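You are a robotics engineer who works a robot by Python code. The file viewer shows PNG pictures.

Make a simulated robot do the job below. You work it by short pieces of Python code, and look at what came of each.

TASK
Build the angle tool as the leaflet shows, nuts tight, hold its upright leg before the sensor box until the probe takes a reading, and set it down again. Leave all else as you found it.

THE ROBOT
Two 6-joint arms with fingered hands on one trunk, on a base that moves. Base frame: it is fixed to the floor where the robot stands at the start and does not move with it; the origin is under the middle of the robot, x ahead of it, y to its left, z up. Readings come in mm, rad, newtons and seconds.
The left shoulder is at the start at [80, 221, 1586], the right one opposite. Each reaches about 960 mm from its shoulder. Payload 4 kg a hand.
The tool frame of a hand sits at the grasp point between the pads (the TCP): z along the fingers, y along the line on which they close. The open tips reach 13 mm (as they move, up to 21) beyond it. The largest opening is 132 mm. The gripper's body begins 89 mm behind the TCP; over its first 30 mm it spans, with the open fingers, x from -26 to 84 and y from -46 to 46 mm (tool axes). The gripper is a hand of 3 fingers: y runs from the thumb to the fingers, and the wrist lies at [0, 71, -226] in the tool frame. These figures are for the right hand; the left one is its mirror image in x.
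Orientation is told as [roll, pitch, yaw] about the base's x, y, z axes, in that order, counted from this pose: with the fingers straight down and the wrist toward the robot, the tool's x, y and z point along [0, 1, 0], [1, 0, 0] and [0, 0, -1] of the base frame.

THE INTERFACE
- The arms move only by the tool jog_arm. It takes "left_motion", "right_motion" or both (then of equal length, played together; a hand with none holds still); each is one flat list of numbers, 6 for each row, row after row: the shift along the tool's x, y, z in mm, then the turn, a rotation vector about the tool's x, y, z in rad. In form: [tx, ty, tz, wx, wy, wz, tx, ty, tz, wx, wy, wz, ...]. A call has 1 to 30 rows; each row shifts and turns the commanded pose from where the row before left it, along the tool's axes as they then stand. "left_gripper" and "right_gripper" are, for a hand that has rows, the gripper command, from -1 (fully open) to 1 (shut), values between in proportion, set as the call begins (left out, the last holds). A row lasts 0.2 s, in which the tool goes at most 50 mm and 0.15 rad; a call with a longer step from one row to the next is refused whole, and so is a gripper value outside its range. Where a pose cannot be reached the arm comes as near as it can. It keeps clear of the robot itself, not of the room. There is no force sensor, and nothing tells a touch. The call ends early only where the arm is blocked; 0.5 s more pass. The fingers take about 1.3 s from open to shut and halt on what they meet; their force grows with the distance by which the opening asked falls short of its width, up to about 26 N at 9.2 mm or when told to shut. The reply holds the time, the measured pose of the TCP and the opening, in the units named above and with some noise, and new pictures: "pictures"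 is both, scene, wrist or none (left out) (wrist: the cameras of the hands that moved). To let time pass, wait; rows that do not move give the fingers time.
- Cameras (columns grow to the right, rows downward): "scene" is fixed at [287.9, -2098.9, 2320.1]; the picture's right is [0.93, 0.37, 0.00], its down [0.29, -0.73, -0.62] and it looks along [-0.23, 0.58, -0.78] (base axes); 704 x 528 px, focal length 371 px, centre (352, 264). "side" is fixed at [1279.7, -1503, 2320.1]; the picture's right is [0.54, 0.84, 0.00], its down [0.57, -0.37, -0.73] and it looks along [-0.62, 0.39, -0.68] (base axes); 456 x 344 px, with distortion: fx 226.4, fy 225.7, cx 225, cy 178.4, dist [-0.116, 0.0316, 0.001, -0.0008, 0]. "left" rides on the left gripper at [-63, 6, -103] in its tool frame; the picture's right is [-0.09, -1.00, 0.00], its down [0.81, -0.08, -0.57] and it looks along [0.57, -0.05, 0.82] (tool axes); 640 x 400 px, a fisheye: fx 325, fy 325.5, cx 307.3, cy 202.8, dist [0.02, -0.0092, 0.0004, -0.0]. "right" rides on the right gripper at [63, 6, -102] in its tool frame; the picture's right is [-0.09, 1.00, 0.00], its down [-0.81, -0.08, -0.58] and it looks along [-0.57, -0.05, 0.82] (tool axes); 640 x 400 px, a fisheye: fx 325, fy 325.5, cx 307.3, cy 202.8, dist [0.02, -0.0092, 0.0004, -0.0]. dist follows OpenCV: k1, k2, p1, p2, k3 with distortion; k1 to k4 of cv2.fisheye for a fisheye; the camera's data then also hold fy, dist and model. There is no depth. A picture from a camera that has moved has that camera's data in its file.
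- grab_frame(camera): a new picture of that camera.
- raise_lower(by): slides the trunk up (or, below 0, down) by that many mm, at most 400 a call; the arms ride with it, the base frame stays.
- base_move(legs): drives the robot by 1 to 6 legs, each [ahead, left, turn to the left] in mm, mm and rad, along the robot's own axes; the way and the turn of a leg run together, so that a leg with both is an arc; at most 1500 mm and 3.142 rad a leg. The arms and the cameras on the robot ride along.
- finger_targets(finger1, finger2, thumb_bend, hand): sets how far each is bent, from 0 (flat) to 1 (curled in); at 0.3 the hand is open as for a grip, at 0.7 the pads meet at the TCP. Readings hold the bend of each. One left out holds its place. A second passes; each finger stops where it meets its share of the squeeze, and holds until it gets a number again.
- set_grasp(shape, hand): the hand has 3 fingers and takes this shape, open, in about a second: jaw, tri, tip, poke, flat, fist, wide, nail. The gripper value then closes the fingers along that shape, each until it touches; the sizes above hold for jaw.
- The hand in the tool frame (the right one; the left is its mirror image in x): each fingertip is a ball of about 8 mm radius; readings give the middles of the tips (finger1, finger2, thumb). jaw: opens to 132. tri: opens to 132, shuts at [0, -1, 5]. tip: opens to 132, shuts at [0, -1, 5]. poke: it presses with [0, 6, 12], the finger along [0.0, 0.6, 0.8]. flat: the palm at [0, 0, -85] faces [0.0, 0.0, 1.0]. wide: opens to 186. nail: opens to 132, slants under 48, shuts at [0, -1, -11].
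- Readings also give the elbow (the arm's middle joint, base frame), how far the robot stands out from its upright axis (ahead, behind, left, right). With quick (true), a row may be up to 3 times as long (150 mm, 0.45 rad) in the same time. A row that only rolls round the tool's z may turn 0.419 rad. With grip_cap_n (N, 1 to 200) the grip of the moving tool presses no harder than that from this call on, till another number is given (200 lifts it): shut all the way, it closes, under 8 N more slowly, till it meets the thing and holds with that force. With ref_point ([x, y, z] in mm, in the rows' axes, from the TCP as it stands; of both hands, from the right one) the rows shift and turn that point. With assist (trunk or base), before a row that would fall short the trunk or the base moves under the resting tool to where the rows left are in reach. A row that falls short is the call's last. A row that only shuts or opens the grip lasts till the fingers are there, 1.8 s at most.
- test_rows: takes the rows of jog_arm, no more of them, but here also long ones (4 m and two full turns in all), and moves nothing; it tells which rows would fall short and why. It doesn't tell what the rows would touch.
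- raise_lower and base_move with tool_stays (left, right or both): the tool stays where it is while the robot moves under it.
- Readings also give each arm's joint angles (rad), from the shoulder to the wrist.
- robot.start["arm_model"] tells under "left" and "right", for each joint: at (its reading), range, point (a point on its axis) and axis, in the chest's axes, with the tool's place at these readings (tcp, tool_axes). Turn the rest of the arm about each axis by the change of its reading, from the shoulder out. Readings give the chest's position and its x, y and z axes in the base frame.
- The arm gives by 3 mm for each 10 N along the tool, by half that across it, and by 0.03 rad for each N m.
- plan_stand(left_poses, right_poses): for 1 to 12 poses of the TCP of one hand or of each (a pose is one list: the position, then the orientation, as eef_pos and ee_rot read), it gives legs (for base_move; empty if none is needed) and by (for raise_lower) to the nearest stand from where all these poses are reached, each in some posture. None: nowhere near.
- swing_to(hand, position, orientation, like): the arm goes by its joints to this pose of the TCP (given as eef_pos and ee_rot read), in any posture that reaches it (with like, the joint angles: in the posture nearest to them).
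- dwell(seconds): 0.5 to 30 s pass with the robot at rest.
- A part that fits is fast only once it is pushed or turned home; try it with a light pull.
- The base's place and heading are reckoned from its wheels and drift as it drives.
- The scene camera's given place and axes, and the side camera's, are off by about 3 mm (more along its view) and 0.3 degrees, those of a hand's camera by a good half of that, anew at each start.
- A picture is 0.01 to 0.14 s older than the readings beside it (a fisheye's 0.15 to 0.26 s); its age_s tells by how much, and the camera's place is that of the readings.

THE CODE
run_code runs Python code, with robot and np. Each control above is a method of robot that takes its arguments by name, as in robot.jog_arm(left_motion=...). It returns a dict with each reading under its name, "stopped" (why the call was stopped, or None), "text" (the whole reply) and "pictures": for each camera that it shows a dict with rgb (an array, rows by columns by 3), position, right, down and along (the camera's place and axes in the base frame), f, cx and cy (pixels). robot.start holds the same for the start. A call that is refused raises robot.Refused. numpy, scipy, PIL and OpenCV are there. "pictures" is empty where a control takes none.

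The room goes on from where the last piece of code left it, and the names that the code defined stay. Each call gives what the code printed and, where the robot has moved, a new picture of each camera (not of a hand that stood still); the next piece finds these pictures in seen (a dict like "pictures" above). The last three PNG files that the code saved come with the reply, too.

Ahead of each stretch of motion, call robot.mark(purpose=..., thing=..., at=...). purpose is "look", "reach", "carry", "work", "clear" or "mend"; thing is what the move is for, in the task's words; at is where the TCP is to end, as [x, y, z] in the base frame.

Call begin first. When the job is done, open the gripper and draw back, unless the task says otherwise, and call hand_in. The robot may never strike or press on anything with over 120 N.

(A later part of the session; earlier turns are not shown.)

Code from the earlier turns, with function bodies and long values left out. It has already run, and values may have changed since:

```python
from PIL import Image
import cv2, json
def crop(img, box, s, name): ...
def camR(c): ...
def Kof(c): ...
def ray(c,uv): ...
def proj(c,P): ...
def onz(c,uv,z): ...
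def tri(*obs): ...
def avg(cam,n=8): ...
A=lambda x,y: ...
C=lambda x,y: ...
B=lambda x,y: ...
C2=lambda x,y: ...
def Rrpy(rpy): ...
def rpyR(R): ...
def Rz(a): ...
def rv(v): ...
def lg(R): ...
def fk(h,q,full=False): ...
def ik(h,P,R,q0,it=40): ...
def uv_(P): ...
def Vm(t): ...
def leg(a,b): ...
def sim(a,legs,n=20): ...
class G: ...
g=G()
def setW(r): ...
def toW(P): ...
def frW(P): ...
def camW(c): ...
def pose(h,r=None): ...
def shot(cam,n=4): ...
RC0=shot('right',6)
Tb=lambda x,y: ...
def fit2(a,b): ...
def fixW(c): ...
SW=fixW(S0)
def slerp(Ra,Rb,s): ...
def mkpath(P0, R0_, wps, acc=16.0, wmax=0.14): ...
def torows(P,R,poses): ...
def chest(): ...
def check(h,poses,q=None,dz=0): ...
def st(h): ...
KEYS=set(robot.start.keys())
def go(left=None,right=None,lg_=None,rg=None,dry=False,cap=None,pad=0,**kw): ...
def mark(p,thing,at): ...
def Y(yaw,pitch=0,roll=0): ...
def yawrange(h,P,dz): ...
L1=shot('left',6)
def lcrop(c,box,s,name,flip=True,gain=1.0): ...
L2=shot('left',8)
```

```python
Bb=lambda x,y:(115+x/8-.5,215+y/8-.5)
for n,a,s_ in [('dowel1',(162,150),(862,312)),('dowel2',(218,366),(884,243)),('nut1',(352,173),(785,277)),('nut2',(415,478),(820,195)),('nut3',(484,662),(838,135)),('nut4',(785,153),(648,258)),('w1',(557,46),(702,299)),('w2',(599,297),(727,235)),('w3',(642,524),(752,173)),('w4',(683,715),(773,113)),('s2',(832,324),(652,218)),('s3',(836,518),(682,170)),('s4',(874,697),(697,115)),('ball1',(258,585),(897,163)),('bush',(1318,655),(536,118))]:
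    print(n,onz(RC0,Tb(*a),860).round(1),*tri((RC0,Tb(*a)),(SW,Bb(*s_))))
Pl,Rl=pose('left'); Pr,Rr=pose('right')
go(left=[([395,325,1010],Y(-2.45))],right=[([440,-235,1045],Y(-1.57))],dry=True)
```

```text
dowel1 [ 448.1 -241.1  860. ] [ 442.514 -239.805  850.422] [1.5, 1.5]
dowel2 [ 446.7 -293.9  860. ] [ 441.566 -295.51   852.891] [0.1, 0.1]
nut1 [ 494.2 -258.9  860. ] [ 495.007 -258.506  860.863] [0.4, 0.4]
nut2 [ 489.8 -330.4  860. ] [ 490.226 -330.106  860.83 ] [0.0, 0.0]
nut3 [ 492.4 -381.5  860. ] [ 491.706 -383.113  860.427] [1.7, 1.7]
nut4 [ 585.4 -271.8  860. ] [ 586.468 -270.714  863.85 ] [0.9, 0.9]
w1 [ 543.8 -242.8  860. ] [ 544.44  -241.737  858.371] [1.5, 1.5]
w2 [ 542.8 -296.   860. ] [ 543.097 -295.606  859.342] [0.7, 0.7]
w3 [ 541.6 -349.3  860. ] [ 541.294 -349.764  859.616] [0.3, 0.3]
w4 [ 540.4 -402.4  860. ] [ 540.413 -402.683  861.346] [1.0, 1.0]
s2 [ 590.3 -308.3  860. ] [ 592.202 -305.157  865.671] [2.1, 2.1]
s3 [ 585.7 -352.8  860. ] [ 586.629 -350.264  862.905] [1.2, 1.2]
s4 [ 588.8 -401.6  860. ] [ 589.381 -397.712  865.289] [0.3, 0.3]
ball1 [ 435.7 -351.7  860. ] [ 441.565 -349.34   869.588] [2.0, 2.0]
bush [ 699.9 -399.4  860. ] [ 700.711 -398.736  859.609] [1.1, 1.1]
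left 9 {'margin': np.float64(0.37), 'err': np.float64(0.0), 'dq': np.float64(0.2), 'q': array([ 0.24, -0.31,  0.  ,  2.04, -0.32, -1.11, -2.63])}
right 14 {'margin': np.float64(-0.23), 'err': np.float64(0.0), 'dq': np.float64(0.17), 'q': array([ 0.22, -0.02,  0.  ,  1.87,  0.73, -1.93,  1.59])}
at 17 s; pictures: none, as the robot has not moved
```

```python
for via in ([580,-290,975,-1.0],[560,-280,970,-1.2],[590,-300,980,-1.3]):
  for yaw in (-1.57,-1.8):
    print(via,yaw); go(right=[(via[:3],Y(via[3]),45,80),([445,-240,1015],Y(yaw))],dry=True)
for yaw in (-1.0,-1.2,-1.4,-1.57,-1.8,-2.0):
    print(yaw,[check('right',[(np.array(P,float),Y(yaw))]*3,q=[0,0.3,0,1.2,0.7,-1.5,1.3],dz=-110) for P in ([475,250,845],[475,209,930],[445,-240,920])])
```

```text
[580, -290, 975, -1.0] -1.57
right 14 {'margin': np.float64(-0.02), 'err': np.float64(0.0), 'dq': np.float64(0.19), 'q': array([ 0.23, -0.01,  0.  ,  1.78,  0.71, -1.87,  1.52])}
[580, -290, 975, -1.0] -1.8
right 16 {'margin': np.float64(-0.02), 'err': np.float64(0.0), 'dq': np.float64(0.16), 'q': array([ 0.24, -0.06,  0.  ,  1.83,  0.71, -1.73,  1.69])}
[560, -280, 970, -1.2] -1.57
right 14 {'margin': np.float64(-0.04), 'err': np.float64(0.0), 'dq': np.float64(0.21), 'q': array([ 0.23, -0.01,  0.  ,  1.78,  0.71, -1.87,  1.52])}
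[560, -280, 970, -1.2] -1.8
right 16 {'margin': np.float64(-0.04), 'err': np.float64(0.0), 'dq': np.float64(0.16), 'q': array([ 0.24, -0.06,  0.  ,  1.83,  0.71, -1.73,  1.69])}
[590, -300, 980, -1.3] -1.57
right 15 {'margin': np.float64(-0.0), 'err': np.float64(0.0), 'dq': np.float64(0.23), 'q': array([ 0.23, -0.01,  0.  ,  1.78,  0.71, -1.87,  1.52])}
[590, -300, 980, -1.3] -1.8
right 16 {'margin': np.float64(-0.0), 'err': np.float64(0.0), 'dq': np.float64(0.21), 'q': array([ 0.24, -0.06,  0.  ,  1.83,  0.71, -1.73,  1.69])}
-1.0 [{'margin': np.float64(-0.12), 'err': np.float64(0.047), 'dq': np.float64(0.9), 'q': array([-0.77,  1.01,  0.  , -0.08,  0.85, -0.97,  1.25])}, {'margin': np.float64(0.49), 'err': np.float64(0.0), 'dq': np.float64(0.71), 'q': array([-0.71,  0.55,  0.  ,  1.07,  0.69, -1.52,  1.71])}, {'margin': np.float64(-0.21), 'err': np.float64(0.0), 'dq': np.float64(0.72), 'q': array([ 0.18,  0.08,  0.  ,  1.71,  0.62, -2.22,  1.09])}]
-1.2 [{'margin': np.float64(0.47), 'err': np.float64(0.0), 'dq': np.float64(0.77), 'q': array([-0.77,  0.72,  0.  ,  0.51,  0.75, -1.06,  1.65])}, {'margin': np.float64(0.59), 'err': np.float64(0.0), 'dq': np.float64(0.72), 'q': array([-0.72,  0.5 ,  0.  ,  1.14,  0.66, -1.41,  1.89])}, {'margin': np.float64(-0.11), 'err': np.float64(0.0), 'dq': np.float64(0.62), 'q': array([ 0.2 ,  0.05,  0.  ,  1.75,  0.68, -2.12,  1.26])}]
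-1.4 [{'margin': np.float64(0.63), 'err': np.float64(0.0), 'dq': np.float64(0.78), 'q': array([-0.78,  0.64,  0.  ,  0.66,  0.69, -0.98,  1.88])}, {'margin': np.float64(0.7), 'err': np.float64(0.0), 'dq': np.float64(0.78), 'q': array([-0.73,  0.46,  0.  ,  1.21,  0.6 , -1.31,  2.08])}, {'margin': np.float64(0.0), 'err': np.float64(0.0), 'dq': np.float64(0.59), 'q': array([ 0.22,  0.02,  0.  ,  1.79,  0.71, -2.  ,  1.42])}]
-1.57 [{'margin': np.float64(0.71), 'err': np.float64(0.0), 'dq': np.float64(0.8), 'q': array([-0.8 ,  0.59,  0.  ,  0.75,  0.61, -0.9 ,  2.08])}, {'margin': np.float64(0.75), 'err': np.float64(0.0), 'dq': np.float64(0.95), 'q': array([-0.75,  0.43,  0.  ,  1.26,  0.53, -1.23,  2.25])}, {'margin': np.float64(0.1), 'err': np.float64(0.0), 'dq': np.float64(0.62), 'q': array([ 0.23, -0.01,  0.  ,  1.82,  0.72, -1.91,  1.55])}]
-1.8 [{'margin': np.float64(0.61), 'err': np.float64(0.0), 'dq': np.float64(1.09), 'q': array([-0.82,  0.55,  0.  ,  0.82,  0.47, -0.8 ,  2.39])}, {'margin': np.float64(0.5), 'err': np.float64(0.0), 'dq': np.float64(1.2), 'q': array([-0.77,  0.4 ,  0.  ,  1.31,  0.4 , -1.13,  2.5 ])}, {'margin': np.float64(0.24), 'err': np.float64(0.0), 'dq': np.float64(0.67), 'q': array([ 0.24, -0.05,  0.  ,  1.87,  0.71, -1.76,  1.72])}]
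-2.0 [{'margin': np.float64(0.31), 'err': np.float64(0.0), 'dq': np.float64(1.39), 'q': array([-0.85,  0.52,  0.  ,  0.86,  0.29, -0.73,  2.69])}, {'margin': np.float64(0.26), 'err': np.float64(0.0), 'dq': np.float64(1.44), 'q': array([-0.79,  0.38,  0.  ,  1.33,  0.26, -1.07,  2.74])}, {'margin': np.float64(0.37), 'err': np.float64(0.0), 'dq': np.float64(0.7), 'q': array([ 0.23, -0.09,  0.  ,  1.9 ,  0.68, -1.64,  1.87])}]
at 17 s; pictures: none, as the robot has not moved
```

```python
mark('reach','dowel 1',[445,-240,905])
g.r=robot.set_grasp(shape='tip',hand='right'); print(g.r['right_fingertips'],g.r['right_bend'],g.r['right_grip_width'])
go(left=[([395,325,1000],Y(-2.45))],right=[([590,-300,975],Y(-1.1),45,80),([445,-240,1015],Y(-1.6))],rg=0.45)
print(g.r['right_fingertips'],g.r['right_bend'],g.r['right_grip_width'])
L3=shot('left',4); R1=shot('right',4)
```

```text
[[11.8, 73.7, 5.0], [-11.5, 73.7, 4.2], [-0.2, -74.5, 4.4]] [0.3, 0.3, 0.3] 131.9
left t 22.3 P [395.9 324.6 995.8] rpy [ 0.004  0.    -2.446] w 131.7 stopped None {"left joints allow a turn about the tool's z of": [0.175, -1.396], "right joints allow a turn about the tool's z of": [1.396, -0.175]}
right t 22.3 P [ 442.4 -239.6 1016.9] rpy [ 0.003 -0.001 -1.596] w 35.3 stopped None {"left joints allow a turn about the tool's z of": [0.175, -1.396], "right joints allow a turn about the tool's z of": [1.396, -0.175]}
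[[11.9, 26.0, 5.6], [-12.5, 25.8, 5.0], [-0.4, -27.1, 5.0]] [0.59, 0.59, 0.6] 35.3
at 22 s; pictures: scene, right, left, side
```

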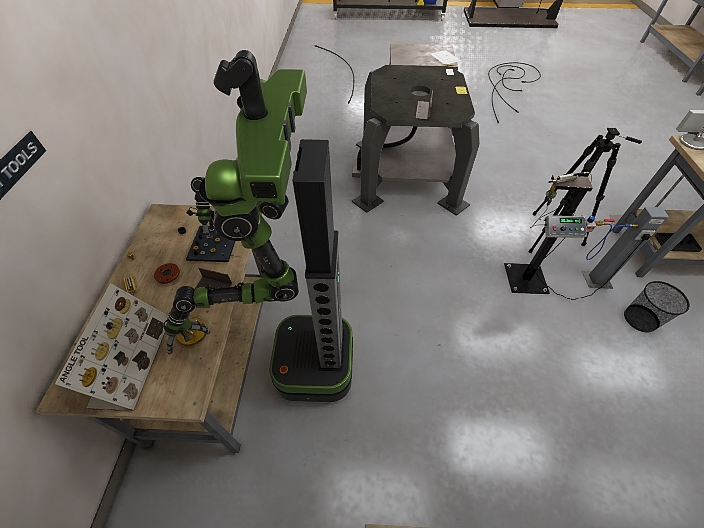

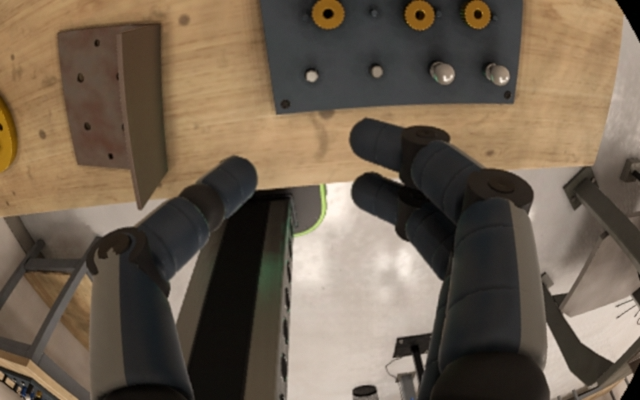

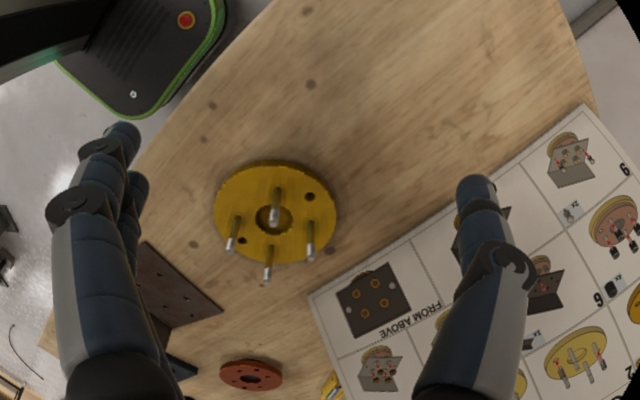

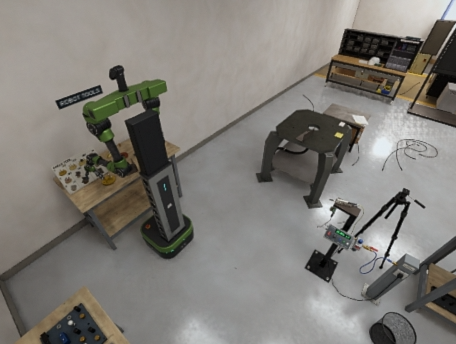

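```python
print(*tri((RC0,Tb(162,150)),(R1,(311,76)))); print(*tri((RC0,Tb(218,366)),(R1,(376.5,72)))); print(*tri((RC0,Tb(258,585)),(R1,(446,75))))
print(onz(L3,(275,214),846))
mark('reach','dowel 1',[443,-240,907])
g.r=robot.raise_lower(by=-110); st('left'); st('right')
L4=shot('left',8); R2=shot('right',8)
lcrop(R2,(200,0,460,200),5,'a.png',flip=False,gain=1.3)
lcrop(L4,(170,160,370,400),5,'b.png',flip=False,gain=1.6)
```

```text
[ 443.544 -241.026  853.618] [0.0, 0.0]
[ 441.999 -295.258  853.404] [0.1, 0.1]
[ 440.184 -350.239  866.242] [1.3, 1.3]
[467.252 210.05  846.   ]
left t 24.3 P [395.2 324.8 886.9] rpy [ 0.004  0.    -2.446] w 131.7 stopped None {}
right t 24.3 P [ 443.  -238.4  908.8] rpy [ 0.003 -0.001 -1.596] w 35.3 stopped None {}
at 24 s; pictures: scene, right, left, side, a.png, b.png
```

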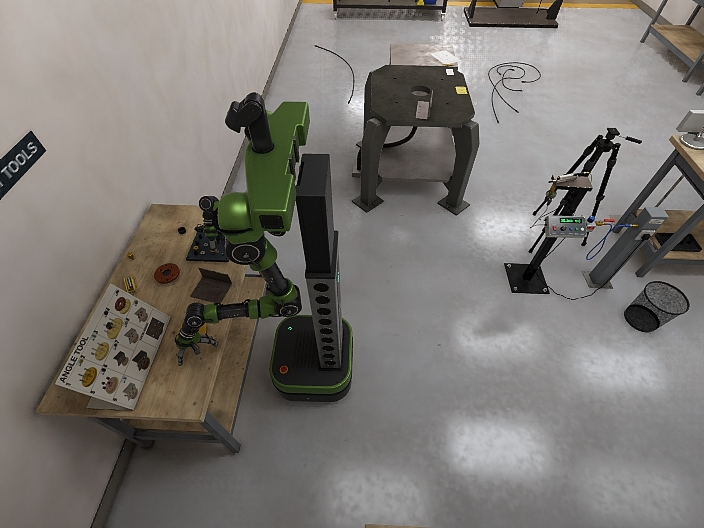

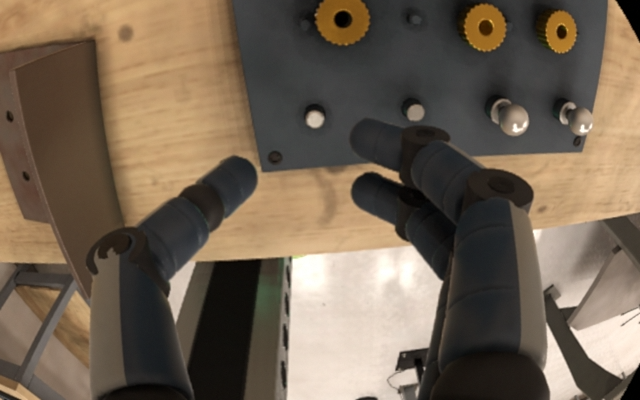

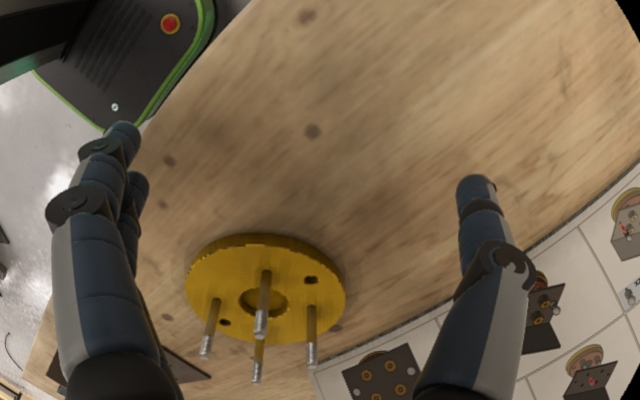

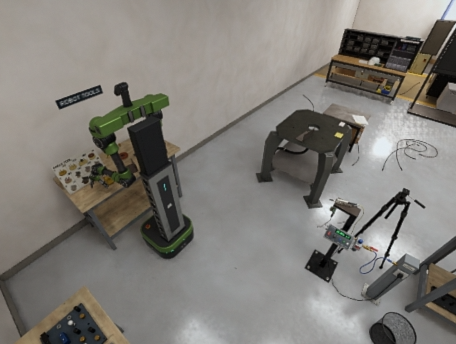

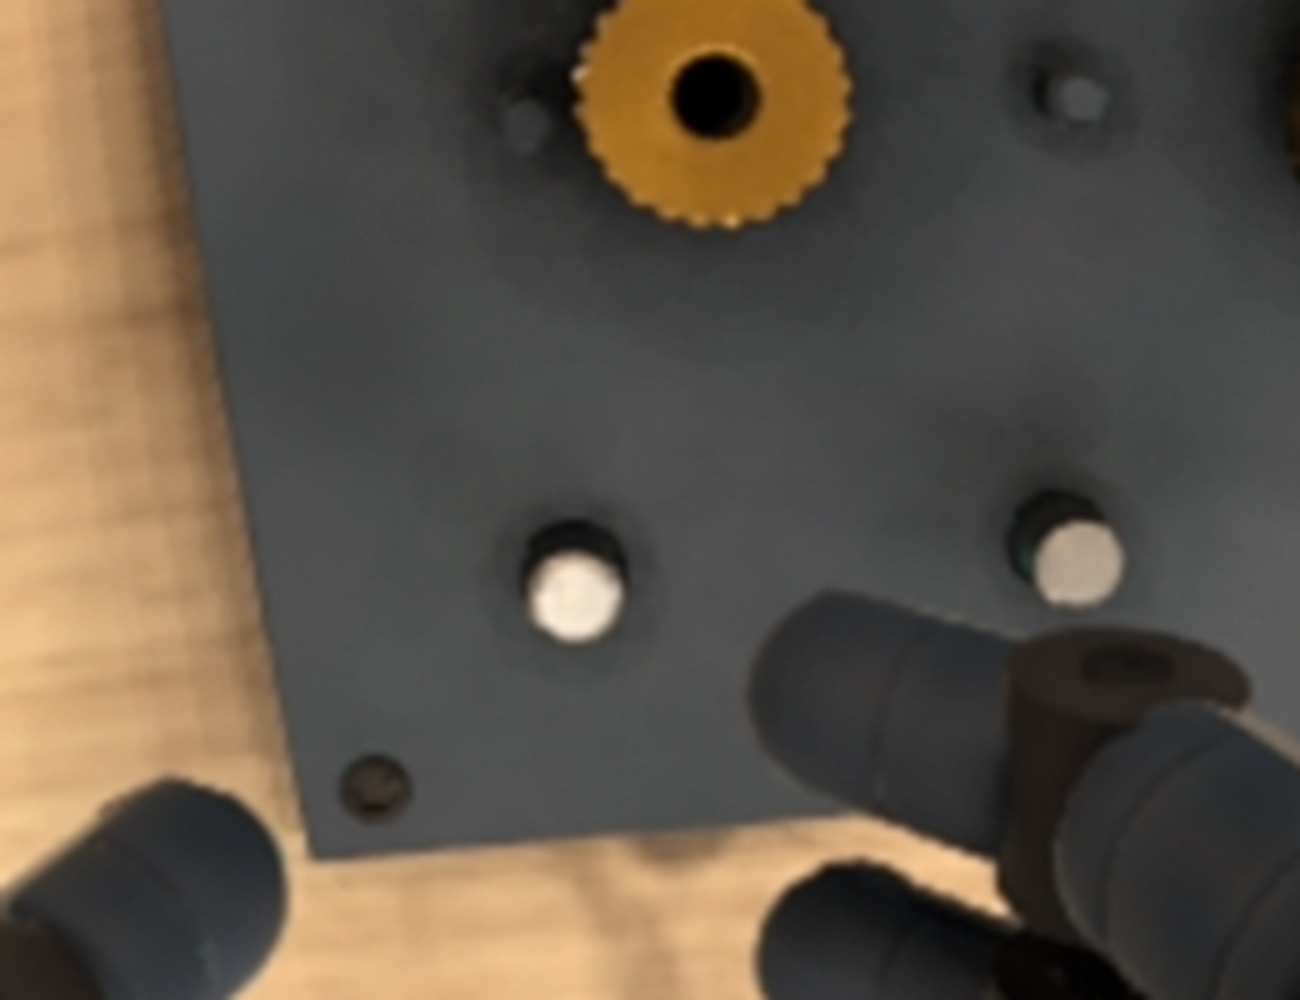

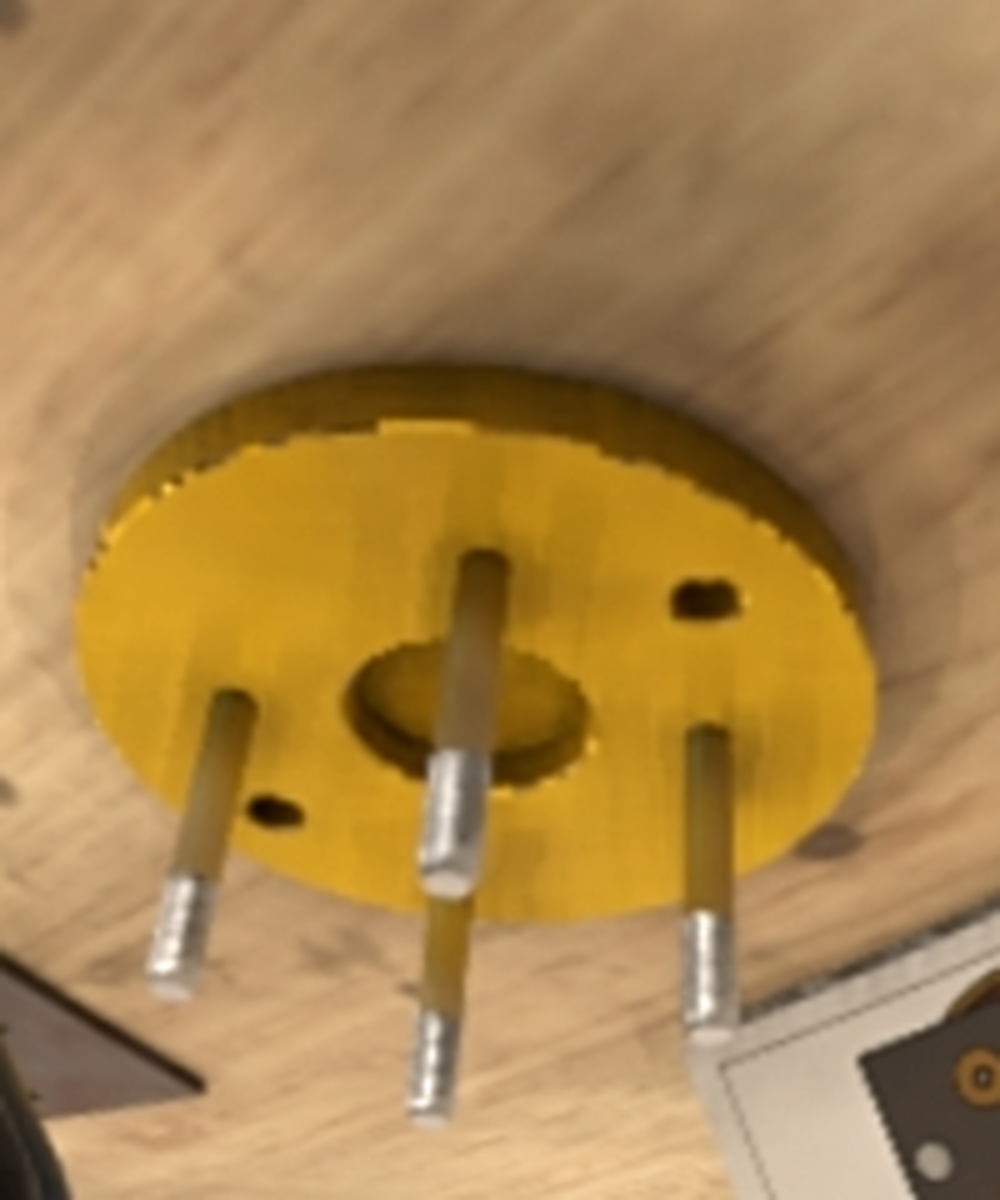

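```python
def grid(c,box,s,name=None,gain=1.0,step=10,pts=None,gam=1.0,polys=None):
    x0,y0,x1,y1=box
    im=np.clip((c['rgb'].astype(float)/255)**gam*255*gain,0,255).astype(np.uint8)
    M=np.array([[s,0,-x0*s],[0,s,-y0*s]],float)
    out=cv2.warpAffine(im,M,(int((x1-x0)*s),int((y1-y0)*s)),flags=cv2.INTER_CUBIC)
    for x in range(int(np.ceil(x0/step))*step,int(x1),step):
        X=int((x-x0)*s); cv2.line(out,(X,0),(X,6),(255,255,0),1); cv2.putText(out,str(x),(X-12,18),0,0.38,(0,255,255),1)
    for y in range(int(np.ceil(y0/step))*step,int(y1),step):
        Yy=int((y-y0)*s); cv2.line(out,(0,Yy),(6,Yy),(255,255,0),1); cv2.putText(out,str(y),(8,Yy+4),0,0.38,(0,255,255),1)
    if pts is not None:
        for p in np.array(pts).reshape(-1,2):
            cv2.drawMarker(out,(int(round((p[0]-x0)*s)),int(round((p[1]-y0)*s))),(255,0,0),cv2.MARKER_CROSS,9,1)
    for k,pl in enumerate(polys or []):
        col=(0,255,0)
        if isinstance(pl,tuple): pl,col=pl
        q=np.round((np.array(pl)-[x0,y0])*s*16).astype(np.int32)
        cv2.polylines(out,[q],False,col,1,cv2.LINE_AA,4)
    if name: Image.fromarray(out).save(name)
    return out
def blob(c,uv,rad,fn):
    u,v=int(round(uv[0])),int(round(uv[1])); a=c['rgb'][v-rad:v+rad+1,u-rad:u+rad+1].astype(float); w=fn(a)
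    yy,xx=np.mgrid[v-rad:v+rad+1,u-rad:u+rad+1]; return np.array([(w*xx).sum(),(w*yy).sum()])/w.sum(), w.sum()
br=lambda lo,hi:(lambda a:np.clip((a.mean(2)-lo)/(hi-lo),0,1))
for n,o in [('d1',[(RC0,Tb(162,150),8),(R1,(311,76),9),(R2,(314.5,119),13)]),('d2',[(RC0,Tb(218,366),8),(R1,(376.5,72),9),(R2,(415.5,112),13)])]:
    ob=[]
    for c,uv,rad in o:
        p,ar=blob(c,uv,rad,br(85,125)); ob.append((c,p))
    P,e=tri(*ob); print(n,P,e,[p for c,p in ob],2*np.sqrt(ar/np.pi)*np.linalg.norm(P-c['position'])/325)
print('screw',*tri((RC0,Tb(84,73)),(R1,(285.5,104)),(R2,(274.7,157.2))))
print('corner',*tri((RC0,Tb(53,48)),(R1,(276,113)),(R2,(262,171.3))))
grid(L3,(200,145,350,300),7,'a.png',1.6); grid(L4,(180,220,360,400),6,'b.png',1.6)
```

```text
d1 [ 444.887 -241.433  855.58 ] [0.6, 1.1, 1.6] [array([95.123, 42.7  ]), array([311.41 ,  76.202]), array([314.627, 119.28 ])] 8.523609887646073
d2 [ 443.688 -294.774  854.961] [0.8, 1.0, 1.8] [array([111.508, 104.309]), array([376.803,  71.556]), array([415.467, 112.627])] 8.084814408776728
screw [ 420.144 -215.747  844.166] [1.1, 1.0, 2.0]
corner [ 412.766 -206.49   844.908] [1.2, 0.6, 1.7]
at 24 s; pictures: a.png, b.png
```

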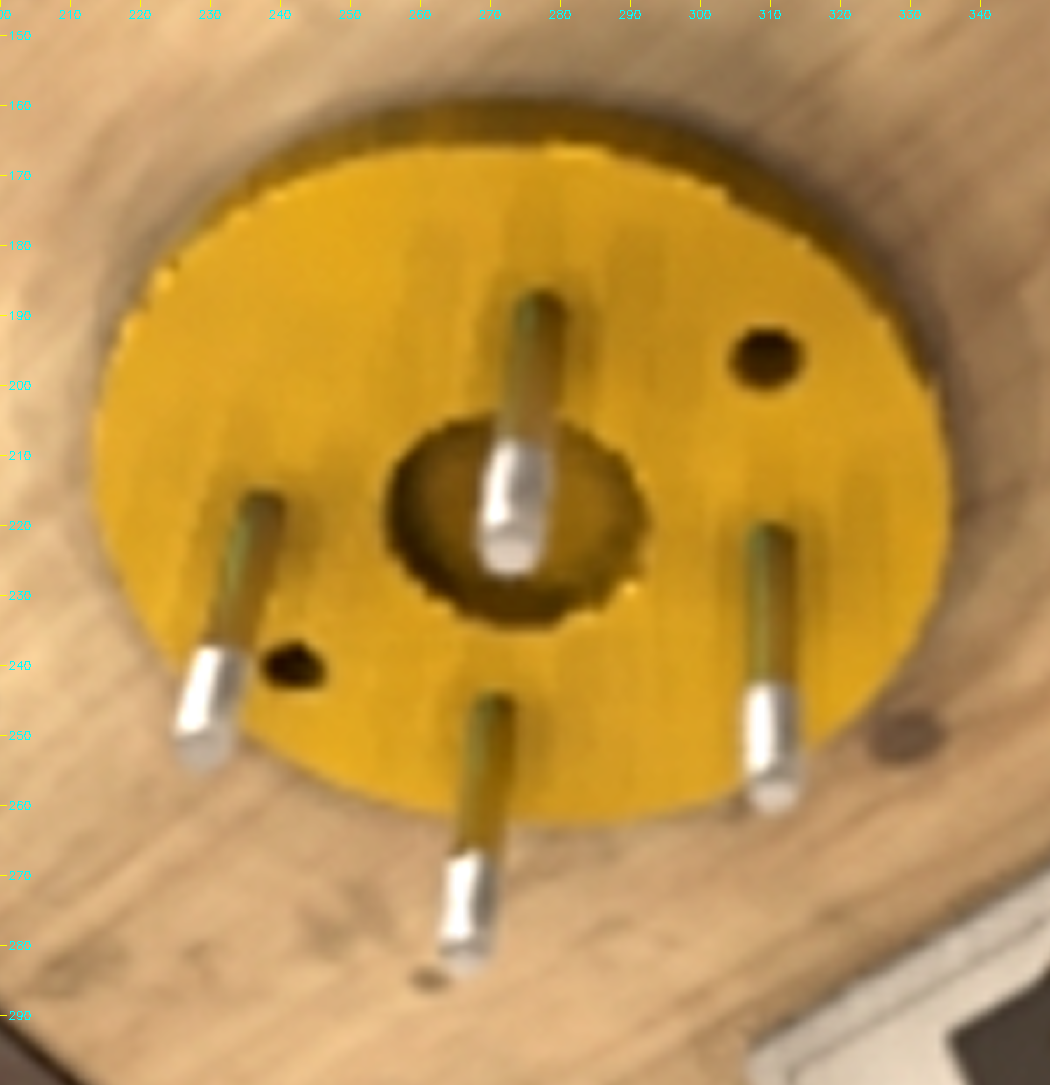

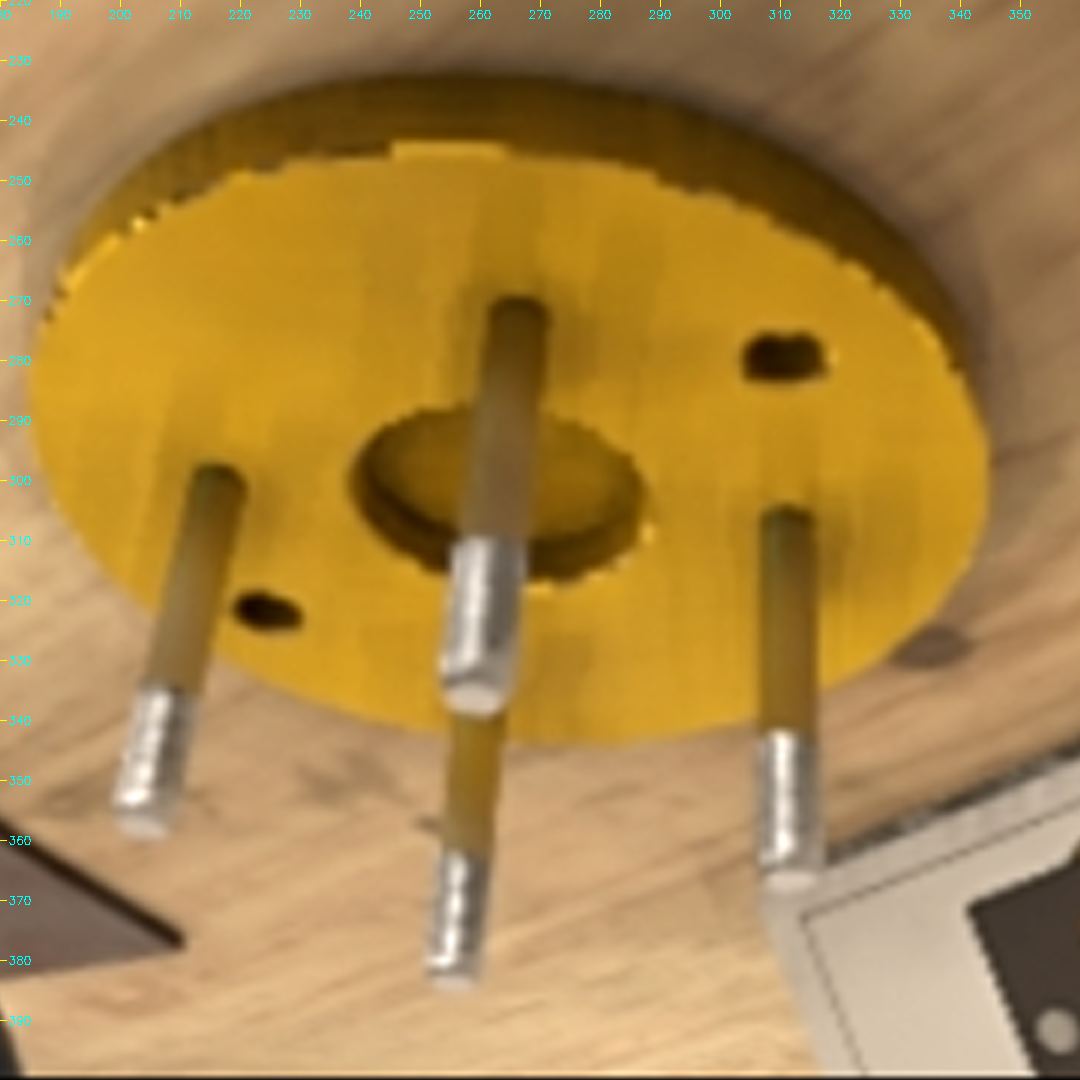

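```python
F3={'h1':(309.6,196.0),'h2':(242,240),'sa':(272.8,224.3),'sb':(310.8,258.3),'sc':(266.3,281.6),'sd':(228.8,252.5),'rc':(273.8,219.3)}
F4={'h1':(310.5,279.2),'h2':(224.6,321.7),'sa':(259.2,336),'sb':(311.8,366.3),'sc':(255.8,383.3),'sd':(204,357.4),'rc':(263,302.5)}
for k in F3: print(k,*tri((L3,F3[k]),(L4,F4[k])), onz(L3,F3[k],843 if k[0]!='s' else 899).round(1), onz(L4,F4[k],843 if k[0]!='s' else 899).round(1))
a=robot.grab_frame(camera='left')['pictures']['left']; b_=robot.grab_frame(camera='left')['pictures']['left']
print(np.abs(a['rgb'].astype(int)-b_['rgb']).mean(), a['position'],b_['position'],a['age_s'],b_['age_s'])
for h,c in (('left',L4),('right',R2)):
    P,R=pose(h); print(h,R.T@(c['position']-P),(R.T@camR(c)).T)
print(g.r['text'])
```

```text
h1 [484.6   240.37  827.703] [0.5, 0.5] [477.5 248.  843. ] [471.7 252.2 843. ]
h2 [472.038 145.404 830.386] [0.6, 0.6] [467.  156.2 843. ] [462.  162.7 843. ]
sa [455.64  223.85  883.989] [0.6, 0.6] [448.9 234.3 899. ] [440.5 244.  899. ]
sb [507.797 218.702 884.602] [0.6, 0.6] [497.8 229.2 899. ] [486.2 238.8 899. ]
sc [500.023 163.763 885.382] [0.4, 0.4] [490.9 177.  899. ] [480.5 190.1 899. ]
sd [448.472 168.905 885.115] [0.7, 0.7] [442.8 182.1 899. ] [435.1 195.  899. ]
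rc [478.551 192.091 828.112] [0.8, 0.8] [472.3 202.3 843. ] [466.2 207.9 843. ]
3.35666015625 [ -527.  -1726.1   991.1] [ -527.  -1726.1   991.1] 0.179 0.179
left [ -62.703    5.597 -104.452] [[-0.094 -0.996  0.001]
 [ 0.815 -0.078 -0.575]
 [ 0.572 -0.053  0.818]]
right [  61.18     5.092 -101.212] [[-0.093  0.996  0.001]
 [-0.814 -0.075 -0.575]
 [-0.573 -0.055  0.818]]
time: 24.3
left_eef_pos: [-582.6, -1695.7, 886.9]
left_ee_rot: [0.004, 0.0, 0.982]
left_grip_width: 131.7
left_shape: jaw
left_bend: [0.3, 0.3, 0.3]
left_fingertips: [[-12.1, 74.2, 5.6], [12.3, 73.6, 4.6], [-0.4, -74.9, 3.7]]
left_joint angles: [0.236, -0.314, 0.0, 2.012, -0.328, -1.077, -2.611]
left_elbow: [-243.7, -1466.0, 1110.7]
right_eef_pos: [-787.6, -1168.9, 908.8]
right_ee_rot: [0.003, -0.001, 1.832]
right_grip_width: 35.3
right_shape: tip
right_bend: [0.59, 0.59, 0.6]
right_fingertips: [[11.9, 26.0, 5.6], [-12.5, 25.8, 5.0], [-0.4, -27.1, 5.0]]
right_joint angles: [0.236, -0.031, 0.0, 1.81, 0.716, -1.862, 1.539]
right_elbow: [-461.5, -1083.5, 1102.8]
trunk travel left (down, up): [-729.0, 111.0]
robot x, y, heading: [-295.3, -1272.4, -2.855]
stands out: [531.0, 290.0, 398.0, 365.0]
chest position: [-298.8, -1272.0, 1476.2]
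chest axes: [[-0.9605, -0.2784, -0.0012], [0.2784, -0.9605, 0.0], [-0.0012, -0.0003, 1.0]]
at 24 s; pictures: none, as the robot has not moved
```

```python
print(L3['position'],L4['position'],L4['position']-L3['position'],lg(camR(L4)@camR(L3).T))
print(R1['position'],R2['position'],R2['position']-R1['position'],lg(camR(R2)@camR(R1).T))
dk=lambda lo,hi:(lambda a:np.clip((hi-a.mean(2))/(hi-lo),0,1))
def dark(c,uv,rad):
    u,v=int(round(uv[0])),int(round(uv[1])); a=c['rgb'][v-rad:v+rad+1,u-rad:u+rad+1].astype(float).mean(2)
    hi=np.median(np.r_[a[0],a[-1],a[:,0],a[:,-1]]); lo=a.min(); 
    return blob(c,uv,rad,dk(lo+0.3*(hi-lo),lo+0.7*(hi-lo)))[0]
k1=[(L3,dark(L3,(310,84),10)),(L4,dark(L4,(312,131),12))]; print('knot1',*tri(*k1))
k2=[(L3,dark(L3,(307,11),9)),(L4,dark(L4,(306,17),12))]; print('knot2',*tri(*k2))
k3=[(L3,(329.5,250)),(L2,dark(L2,(292,11),10)),(L1,(640-1314/2.5,400-945/2.5))]; print('knot3',*tri(*k3),*tri(*k3[:2]),*tri(*k3[1:]))
print('leaflet corner',*tri((L2,(205.5,48.5)),(L3,(307.5,296)),(L1,(65,60))))
k4=[(R1,dark(R1,(184,20),9)),(R2,dark(R2,(125,33),12))]; print('knot4',*tri(*k4))
print('bracket corner',*tri((L3,(223,312.5)),(L4,(210.8,376.5))), *tri((L3,(223,312.5)),(R1,(57,32))))
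```

```text
[ 351.796  369.837 1100.5  ] [350.504 369.697 991.1  ] [  -1.292   -0.14  -109.4  ] [ 0.001  0.002 -0.   ]
[ 503.444 -245.114 1119.8  ] [ 503.692 -244.979 1010.2  ] [   0.248    0.135 -109.6  ] [ 0.001 -0.     0.001]
knot1 [406.804 318.207 809.789] [0.5, 0.5]
knot2 [358.764 360.867 734.568] [0.6, 0.6]
knot3 [561.293 199.224 818.876] [0.3, 0.8, 0.7] [560.46  199.337 819.914] [0.3, 0.3] [561.441 199.154 818.162] [0.7, 0.7]
leaflet corner [598.941 122.544 824.75 ] [1.0, 1.6, 1.7]
knot4 [ 509.508 -132.039  816.939] [0.4, 0.4]
bracket corner [553.22  -15.135 811.494] [0.4, 0.4] [542.055   7.221 828.165] [0.1, 0.1]
at 24 s; pictures: none, as the robot has not moved
```

```python
for h in ('left','right'):
    c=robot.start['pictures'][h]; P=np.array(robot.start[h+'_eef_pos']); R=Rrpy(robot.start[h+'_ee_rot'])
    print(h,R.T@(c['position']-P),np.round((R.T@camR(c)).T,4).ravel())
for h,c in (('left',L4),('right',R2)):
    P,R=pose(h); print(h,R.T@(c['position']-P),np.round((R.T@camR(c)).T,4).ravel())
    ch,Rc=chest(); p,r_=fk(h,g.r[h+'_joint angles']); print('  fk',ch+Rc@p,P,lg(Rc@r_@R.T))
def sph(c,C,rad):
    d=C-c['position']; D=np.linalg.norm(d); d=d/D; e1=np.cross(d,[0.3,0.2,1]); e1/=np.linalg.norm(e1); e2=np.cross(d,e1); a=np.linspace(0,2*np.pi,50); s=rad/D
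    return proj(c,c['position']+100*(np.sqrt(1-s*s)*d+s*(np.cos(a)[:,None]*e1+np.sin(a)[:,None]*e2)))
def circ(c,C,rad,ax=(0,0,1),n=60):
    ax=np.array(ax,float); e1=np.cross(ax,[0,1,0.01]); e1/=np.linalg.norm(e1); e2=np.cross(ax,e1); a=np.linspace(0,2*np.pi,n)
    return proj(c,np.array(C)+rad*(np.cos(a)[:,None]*e1+np.sin(a)[:,None]*e2))
CAMOFF={'right':np.array([63,6,-102.]),'left':np.array([-63,6,-103.])}
P,R=pose('right'); P=R2['position']-R@CAMOFF['right']
grid(R2,(190,90,440,240),6,'a.png',1.5,gam=0.8,polys=[sph(R2,P+R@np.array(t),8) for t in g.r['right_fingertips']])
```

```text
left [ -63.195    4.851 -104.015] [-0.093 -0.996  0.001  0.815 -0.077 -0.575  0.572 -0.052  0.819]
right [  61.197    7.592 -102.884] [-0.093  0.996 -0.    -0.814 -0.076 -0.575 -0.573 -0.054  0.818]
left [ -62.703    5.597 -104.452] [-0.094 -0.996  0.002  0.815 -0.078 -0.575  0.572 -0.053  0.818]
  fk [392.592 323.213 889.059] [395.243 324.819 886.9  ] [-0.001 -0.002  0.001]
right [  61.18     5.092 -101.212] [-0.093  0.996  0.001 -0.814 -0.075 -0.575 -0.573 -0.055  0.818]
  fk [ 439.941 -240.714  908.961] [ 442.962 -238.445  908.8  ] [ 0.001 -0.005 -0.001]
at 24 s; pictures: a.png
```

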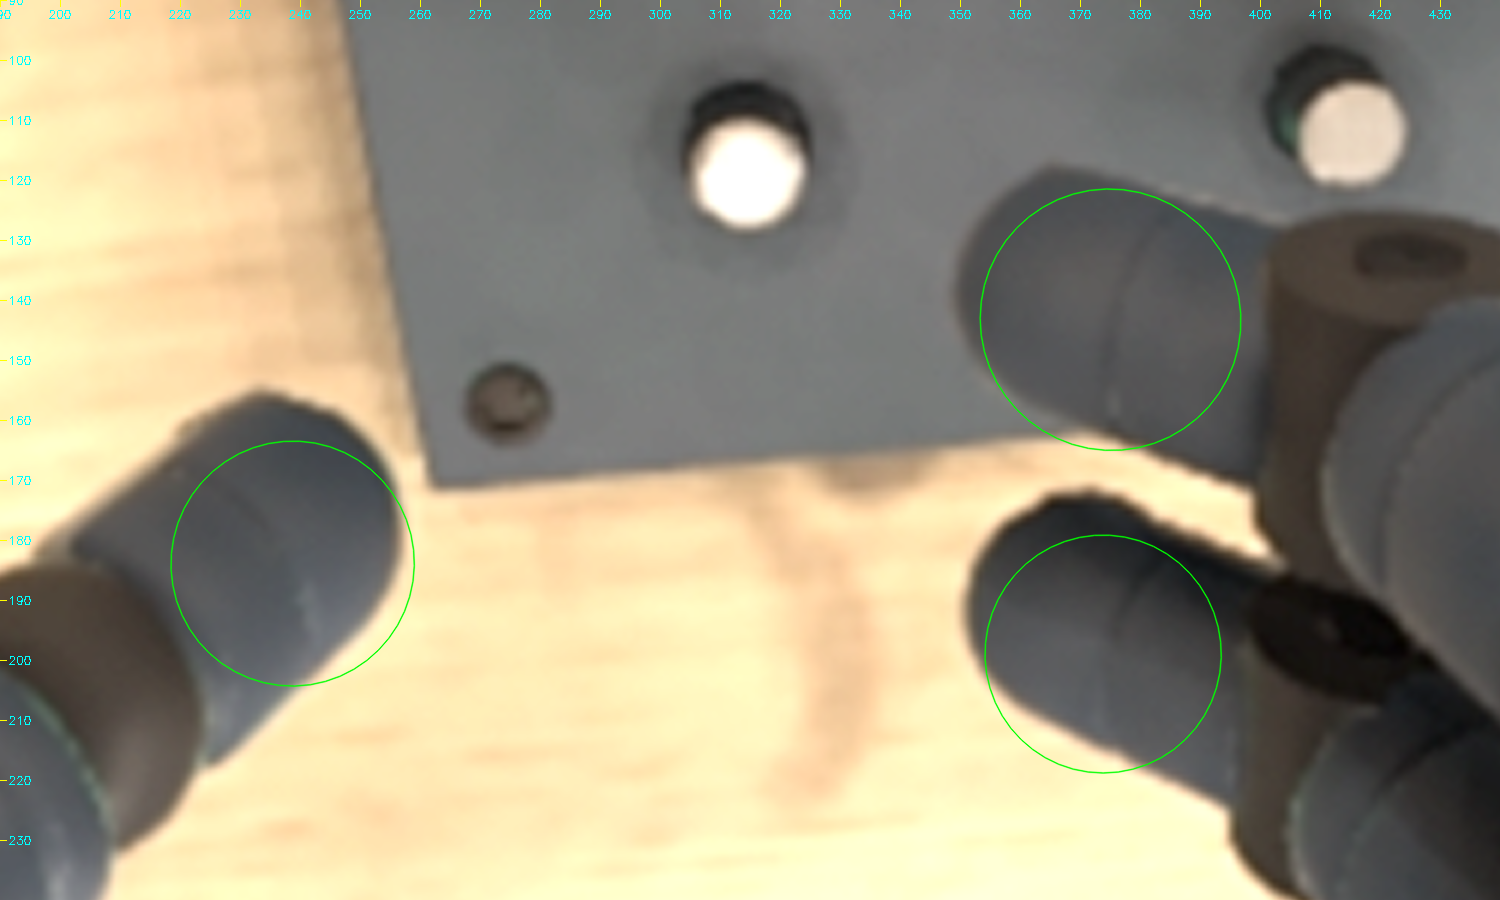

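```python
CAMR={h:Rrpy(robot.start[h+'_ee_rot']).T@camR(robot.start['pictures'][h]) for h in ('left','right')}
CAMR['right']=slerp(CAMR['right'],pose('right')[1].T@camR(R2),0.5); CAMR['left']=slerp(CAMR['left'],pose('left')[1].T@camR(L4),0.5)
DELTA={'right':np.array([-0.86,0.87,-0.55]),'left':np.zeros(3)}; DROT={'right':np.zeros(3),'left':np.zeros(3)}
def rawpose(h,r=None):
    r=r or g.r; return toW(r[h+'_eef_pos']), g.R.T@Rrpy(r[h+'_ee_rot'])
def pose(h):
    c=camW(robot.grab_frame(camera=h)['pictures'][h]); R=camR(c)@CAMR[h].T
    return c['position']-R@CAMOFF[h],R
def cal(c):
    c=dict(c); h=c['hand']; c['position']=c['P']+c['R']@(CAMOFF[h]+DELTA[h]); R=c['R']@rv(DROT[h])@CAMR[h]; c['right'],c['down'],c['along']=R.T; return c
def tag(c,h):
    c=dict(c); c['hand']=h; c['R']=camR(c)@CAMR[h].T; c['P']=c['position']-c['R']@CAMOFF[h]; return cal(c)
VIEWS={'left':[],'right':[]}
def view(h,n=5):
    c=tag(shot(h,n),h); c['tips']=np.array(g.r[h+'_fingertips']); c['t']=g.r['time']; VIEWS[h].append(c); return c
RC0,R1,R2=[tag(c,'right') for c in (RC0,R1,R2)]; L1,L2,L3,L4=[tag(c,'left') for c in (L1,L2,L3,L4)]
VIEWS['right']+=[RC0,R1,R2]; VIEWS['left']+=[L1,L2,L3,L4]
def wid(w): return 1-2*w/131.0
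print(*tri((RC0,(95.12,42.7)),(R1,(311.41,76.2)),(R2,(314.63,119.28))),*tri((R1,(311.41,76.2)),(R2,(314.63,119.28))),onz(R2,(314.63,119.28),855.5))
print(pose('right')[0],pose('left')[0])
go(left=[([412,305,893],rv(np.array([-0.77,-0.64,0])*0.2)@Y(-2.45))],dry=True)
Rl=rv(np.array([-0.77,-0.64,0])*0.2)@Y(-2.45); Pl=np.array([412,305,893.]); c=cal(dict(L4,P=Pl,R=Rl))
print(c['position'],proj(c,[[478,193,832],[478,193,890],[478,193,930],[500,164,930]]))
```

```text
[ 442.947 -242.22   852.384] [0.5, 0.9, 1.3] [ 438.439 -242.092  836.423] [0.1, 0.1] [ 445.478 -242.631  855.5  ]
[ 441.176 -237.434  908.005] [395.763 324.855 888.363]
left 4 {'margin': np.float64(0.36), 'err': np.float64(0.0), 'dq': np.float64(0.07), 'q': array([ 0.3 , -0.32,  0.  ,  2.02, -0.13, -0.98, -2.64])}
[354.908 364.486 981.408] [[268.345 246.612]
 [261.011 314.072]
 [255.689 369.736]
 [256.004 381.092]]
at 24 s; pictures: none, as the robot has not moved
```

```python
def ortho(c,z,box,res=0.5):
    x0,x1,y0,y1=box; xs=np.arange(x1,x0,-res); ys=np.arange(y1,y0,-res); X,Yy=np.meshgrid(xs,ys,indexing='ij')
    uv=proj(c,np.c_[X.ravel(),Yy.ravel(),np.full(X.size,z)]).astype(np.float32).reshape(*X.shape,2)
    return cv2.remap(c['rgb'],uv[...,0],uv[...,1],cv2.INTER_CUBIC),uv
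def handmask(c):
    a=cv2.GaussianBlur(c['rgb'],(0,0),1.2).astype(int)
    m=(a[...,0]-a[...,2]>18)&(a[...,0]>70)&(a[...,1]>0.68*a[...,0])&(a[...,2]>0.42*a[...,0])
    return cv2.erode(m.astype(np.uint8),np.ones((5,5),np.uint8))
def match(c1,c2,z,box=(300,800,-550,600),res=0.7,win=22,srch=14,thr=0.72,mask=True):
    o1,u1=ortho(c1,z,box,res); o2,u2=ortho(c2,z,box,res)
    ms=[cv2.remap(handmask(c) if mask else np.ones((400,640),np.uint8),u[...,0],u[...,1],cv2.INTER_NEAREST) for c,u in ((c1,u1),(c2,u2))]
    hp=lambda o:(lambda a:cv2.GaussianBlur(a,(0,0),1.0)-cv2.GaussianBlur(a,(0,0),6))(np.log(o.astype(np.float32).mean(2)+5))
    a,b=hp(o1),hp(o2); out=[]; W=win+srch
    for i in range(W,a.shape[0]-W,win):
        for j in range(W,a.shape[1]-W,win):
            if ms[0][i-win:i+win+1,j-win:j+win+1].min()==0 or ms[1][i-win-3:i+win+4,j-win-3:j+win+4].min()==0: continue
            s=cv2.matchTemplate(b[i-W:i+W+1,j-W:j+W+1],a[i-win:i+win+1,j-win:j+win+1],cv2.TM_CCOEFF_NORMED)
            k,l=np.unravel_index(s.argmax(),s.shape)
            if s[k,l]<thr or min(k,l)<1 or max(k,l)>2*srch-1: continue
            gx=(s[k+1,l]-s[k-1,l])/2; gy=(s[k,l+1]-s[k,l-1])/2
            H=np.array([[s[k+1,l]+s[k-1,l]-2*s[k,l],(s[k+1,l+1]+s[k-1,l-1]-s[k+1,l-1]-s[k-1,l+1])/4],[0,s[k,l+1]+s[k,l-1]-2*s[k,l]]]); H[1,0]=H[0,1]
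            if np.linalg.eigvalsh(-H).min()<0.012: continue
            d=np.array([k,l])-srch-np.linalg.solve(H,[gx,gy])
            p1=np.array([box[1]-i*res,box[3]-j*res,z]); p2=p1-np.r_[d*res,0]
            out.append((proj(c1,p1),proj(c2,p2),p1,p2-p1,s[k,l]))
    return out
for nm,c1,c2 in (('R1R2',R1,R2),('L3L4',L3,L4),('L2L3',L2,L3),('L1L3',L1,L3),('L1L2',L1,L2)):
    m=match(c1,c2,819,thr=0.62)
    print(nm,len(m))
    for x in m[::max(1,len(m)//7)]: print('   ',x[2][:2].round(),x[3][:2].round(1),round(float(x[4]),2),tri((c1,x[0]),(c2,x[1]))[0][2].round(1))
```

```text
R1R2 66
    [ 498. -134.] [ 0.8 -0.3] 0.99 817.5
    [ 451. -149.] [ 0.8 -0.3] 0.98 815.6
    [ 436. -180.] [0.9 0.6] 0.91 817.9
    [390.  67.] [-0.5  1.6] 0.76 821.7
    [ 374. -226.] [ 0.4 -0.6] 0.87 816.9
    [359.  51.] [0.4 0.4] 0.95 819.4
    [ 359. -519.] [1.5 0.6] 0.95 816.9
    [ 344. -488.] [1.5 0.4] 0.98 816.9
L3L4 175
    [652.  67.] [-3.1 -1.5] 0.8 818.1
    [575. 452.] [-2.4 -0.1] 0.96 814.7
    [544. 421.] [-2.3  0.1] 0.99 814.1
    [513. 421.] [-2.2  0.2] 0.99 813.7
    [467. 452.] [-2.1  0.2] 0.99 814.1
    [436. 375.] [-2.   0.2] 0.98 808.6
    [390. 359.] [-1.9  0.3] 0.98 796.5
L2L3 119
    [682.  51.] [-0.7  0. ] 0.67 818.6
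    [636. -57.] [-0.6  0.3] 0.95 818.0
    [605. -10.] [-0.4  0.5] 0.83 818.1
    [575. 513.] [-0.7 -0.4] 0.99 818.7
    [575. -26.] [-0.5  0.4] 0.94 818.1
    [559. 328.] [-0.6 -0.4] 0.98 819.0
    [528. 513.] [-0.6 -0.5] 0.99 818.8
L1L3 72
    [775. -72.] [ 2.9 -2.1] 0.91 822.8
    [667. -10.] [ 1.9 -1.4] 0.86 822.0
    [621. 436.] [3.3 2.1] 0.8 828.0
    [605.  82.] [ 1.3 -1.3] 0.77 821.0
    [575. 513.] [0.7 1.1] 0.99 821.1
    [575. 251.] [ 1.  -0.1] 0.86 821.4
    [559. 544.] [0.7 1.3] 0.97 820.8
    [544.  82.] [ 1.  -1.1] 0.97 820.9
L1L2 55
    [744. 359.] [-5.  8.] 0.73 831.9
    [652.  20.] [ 2.3 -1.4] 0.97 817.9
    [605.  82.] [ 1.8 -1.5] 0.8 817.0
    [590.  97.] [ 1.7 -2.4] 0.81 815.4
    [575. 436.] [1.5 1.2] 0.99 820.1
    [575. 313.] [1.6 0.6] 0.99 819.7
    [575. 144.] [ 2.5 -0.5] 0.77 818.5
    [559. 544.] [ 1.3 -0.1] 0.96 818.1
at 24 s; pictures: none, as the robot has not moved
```

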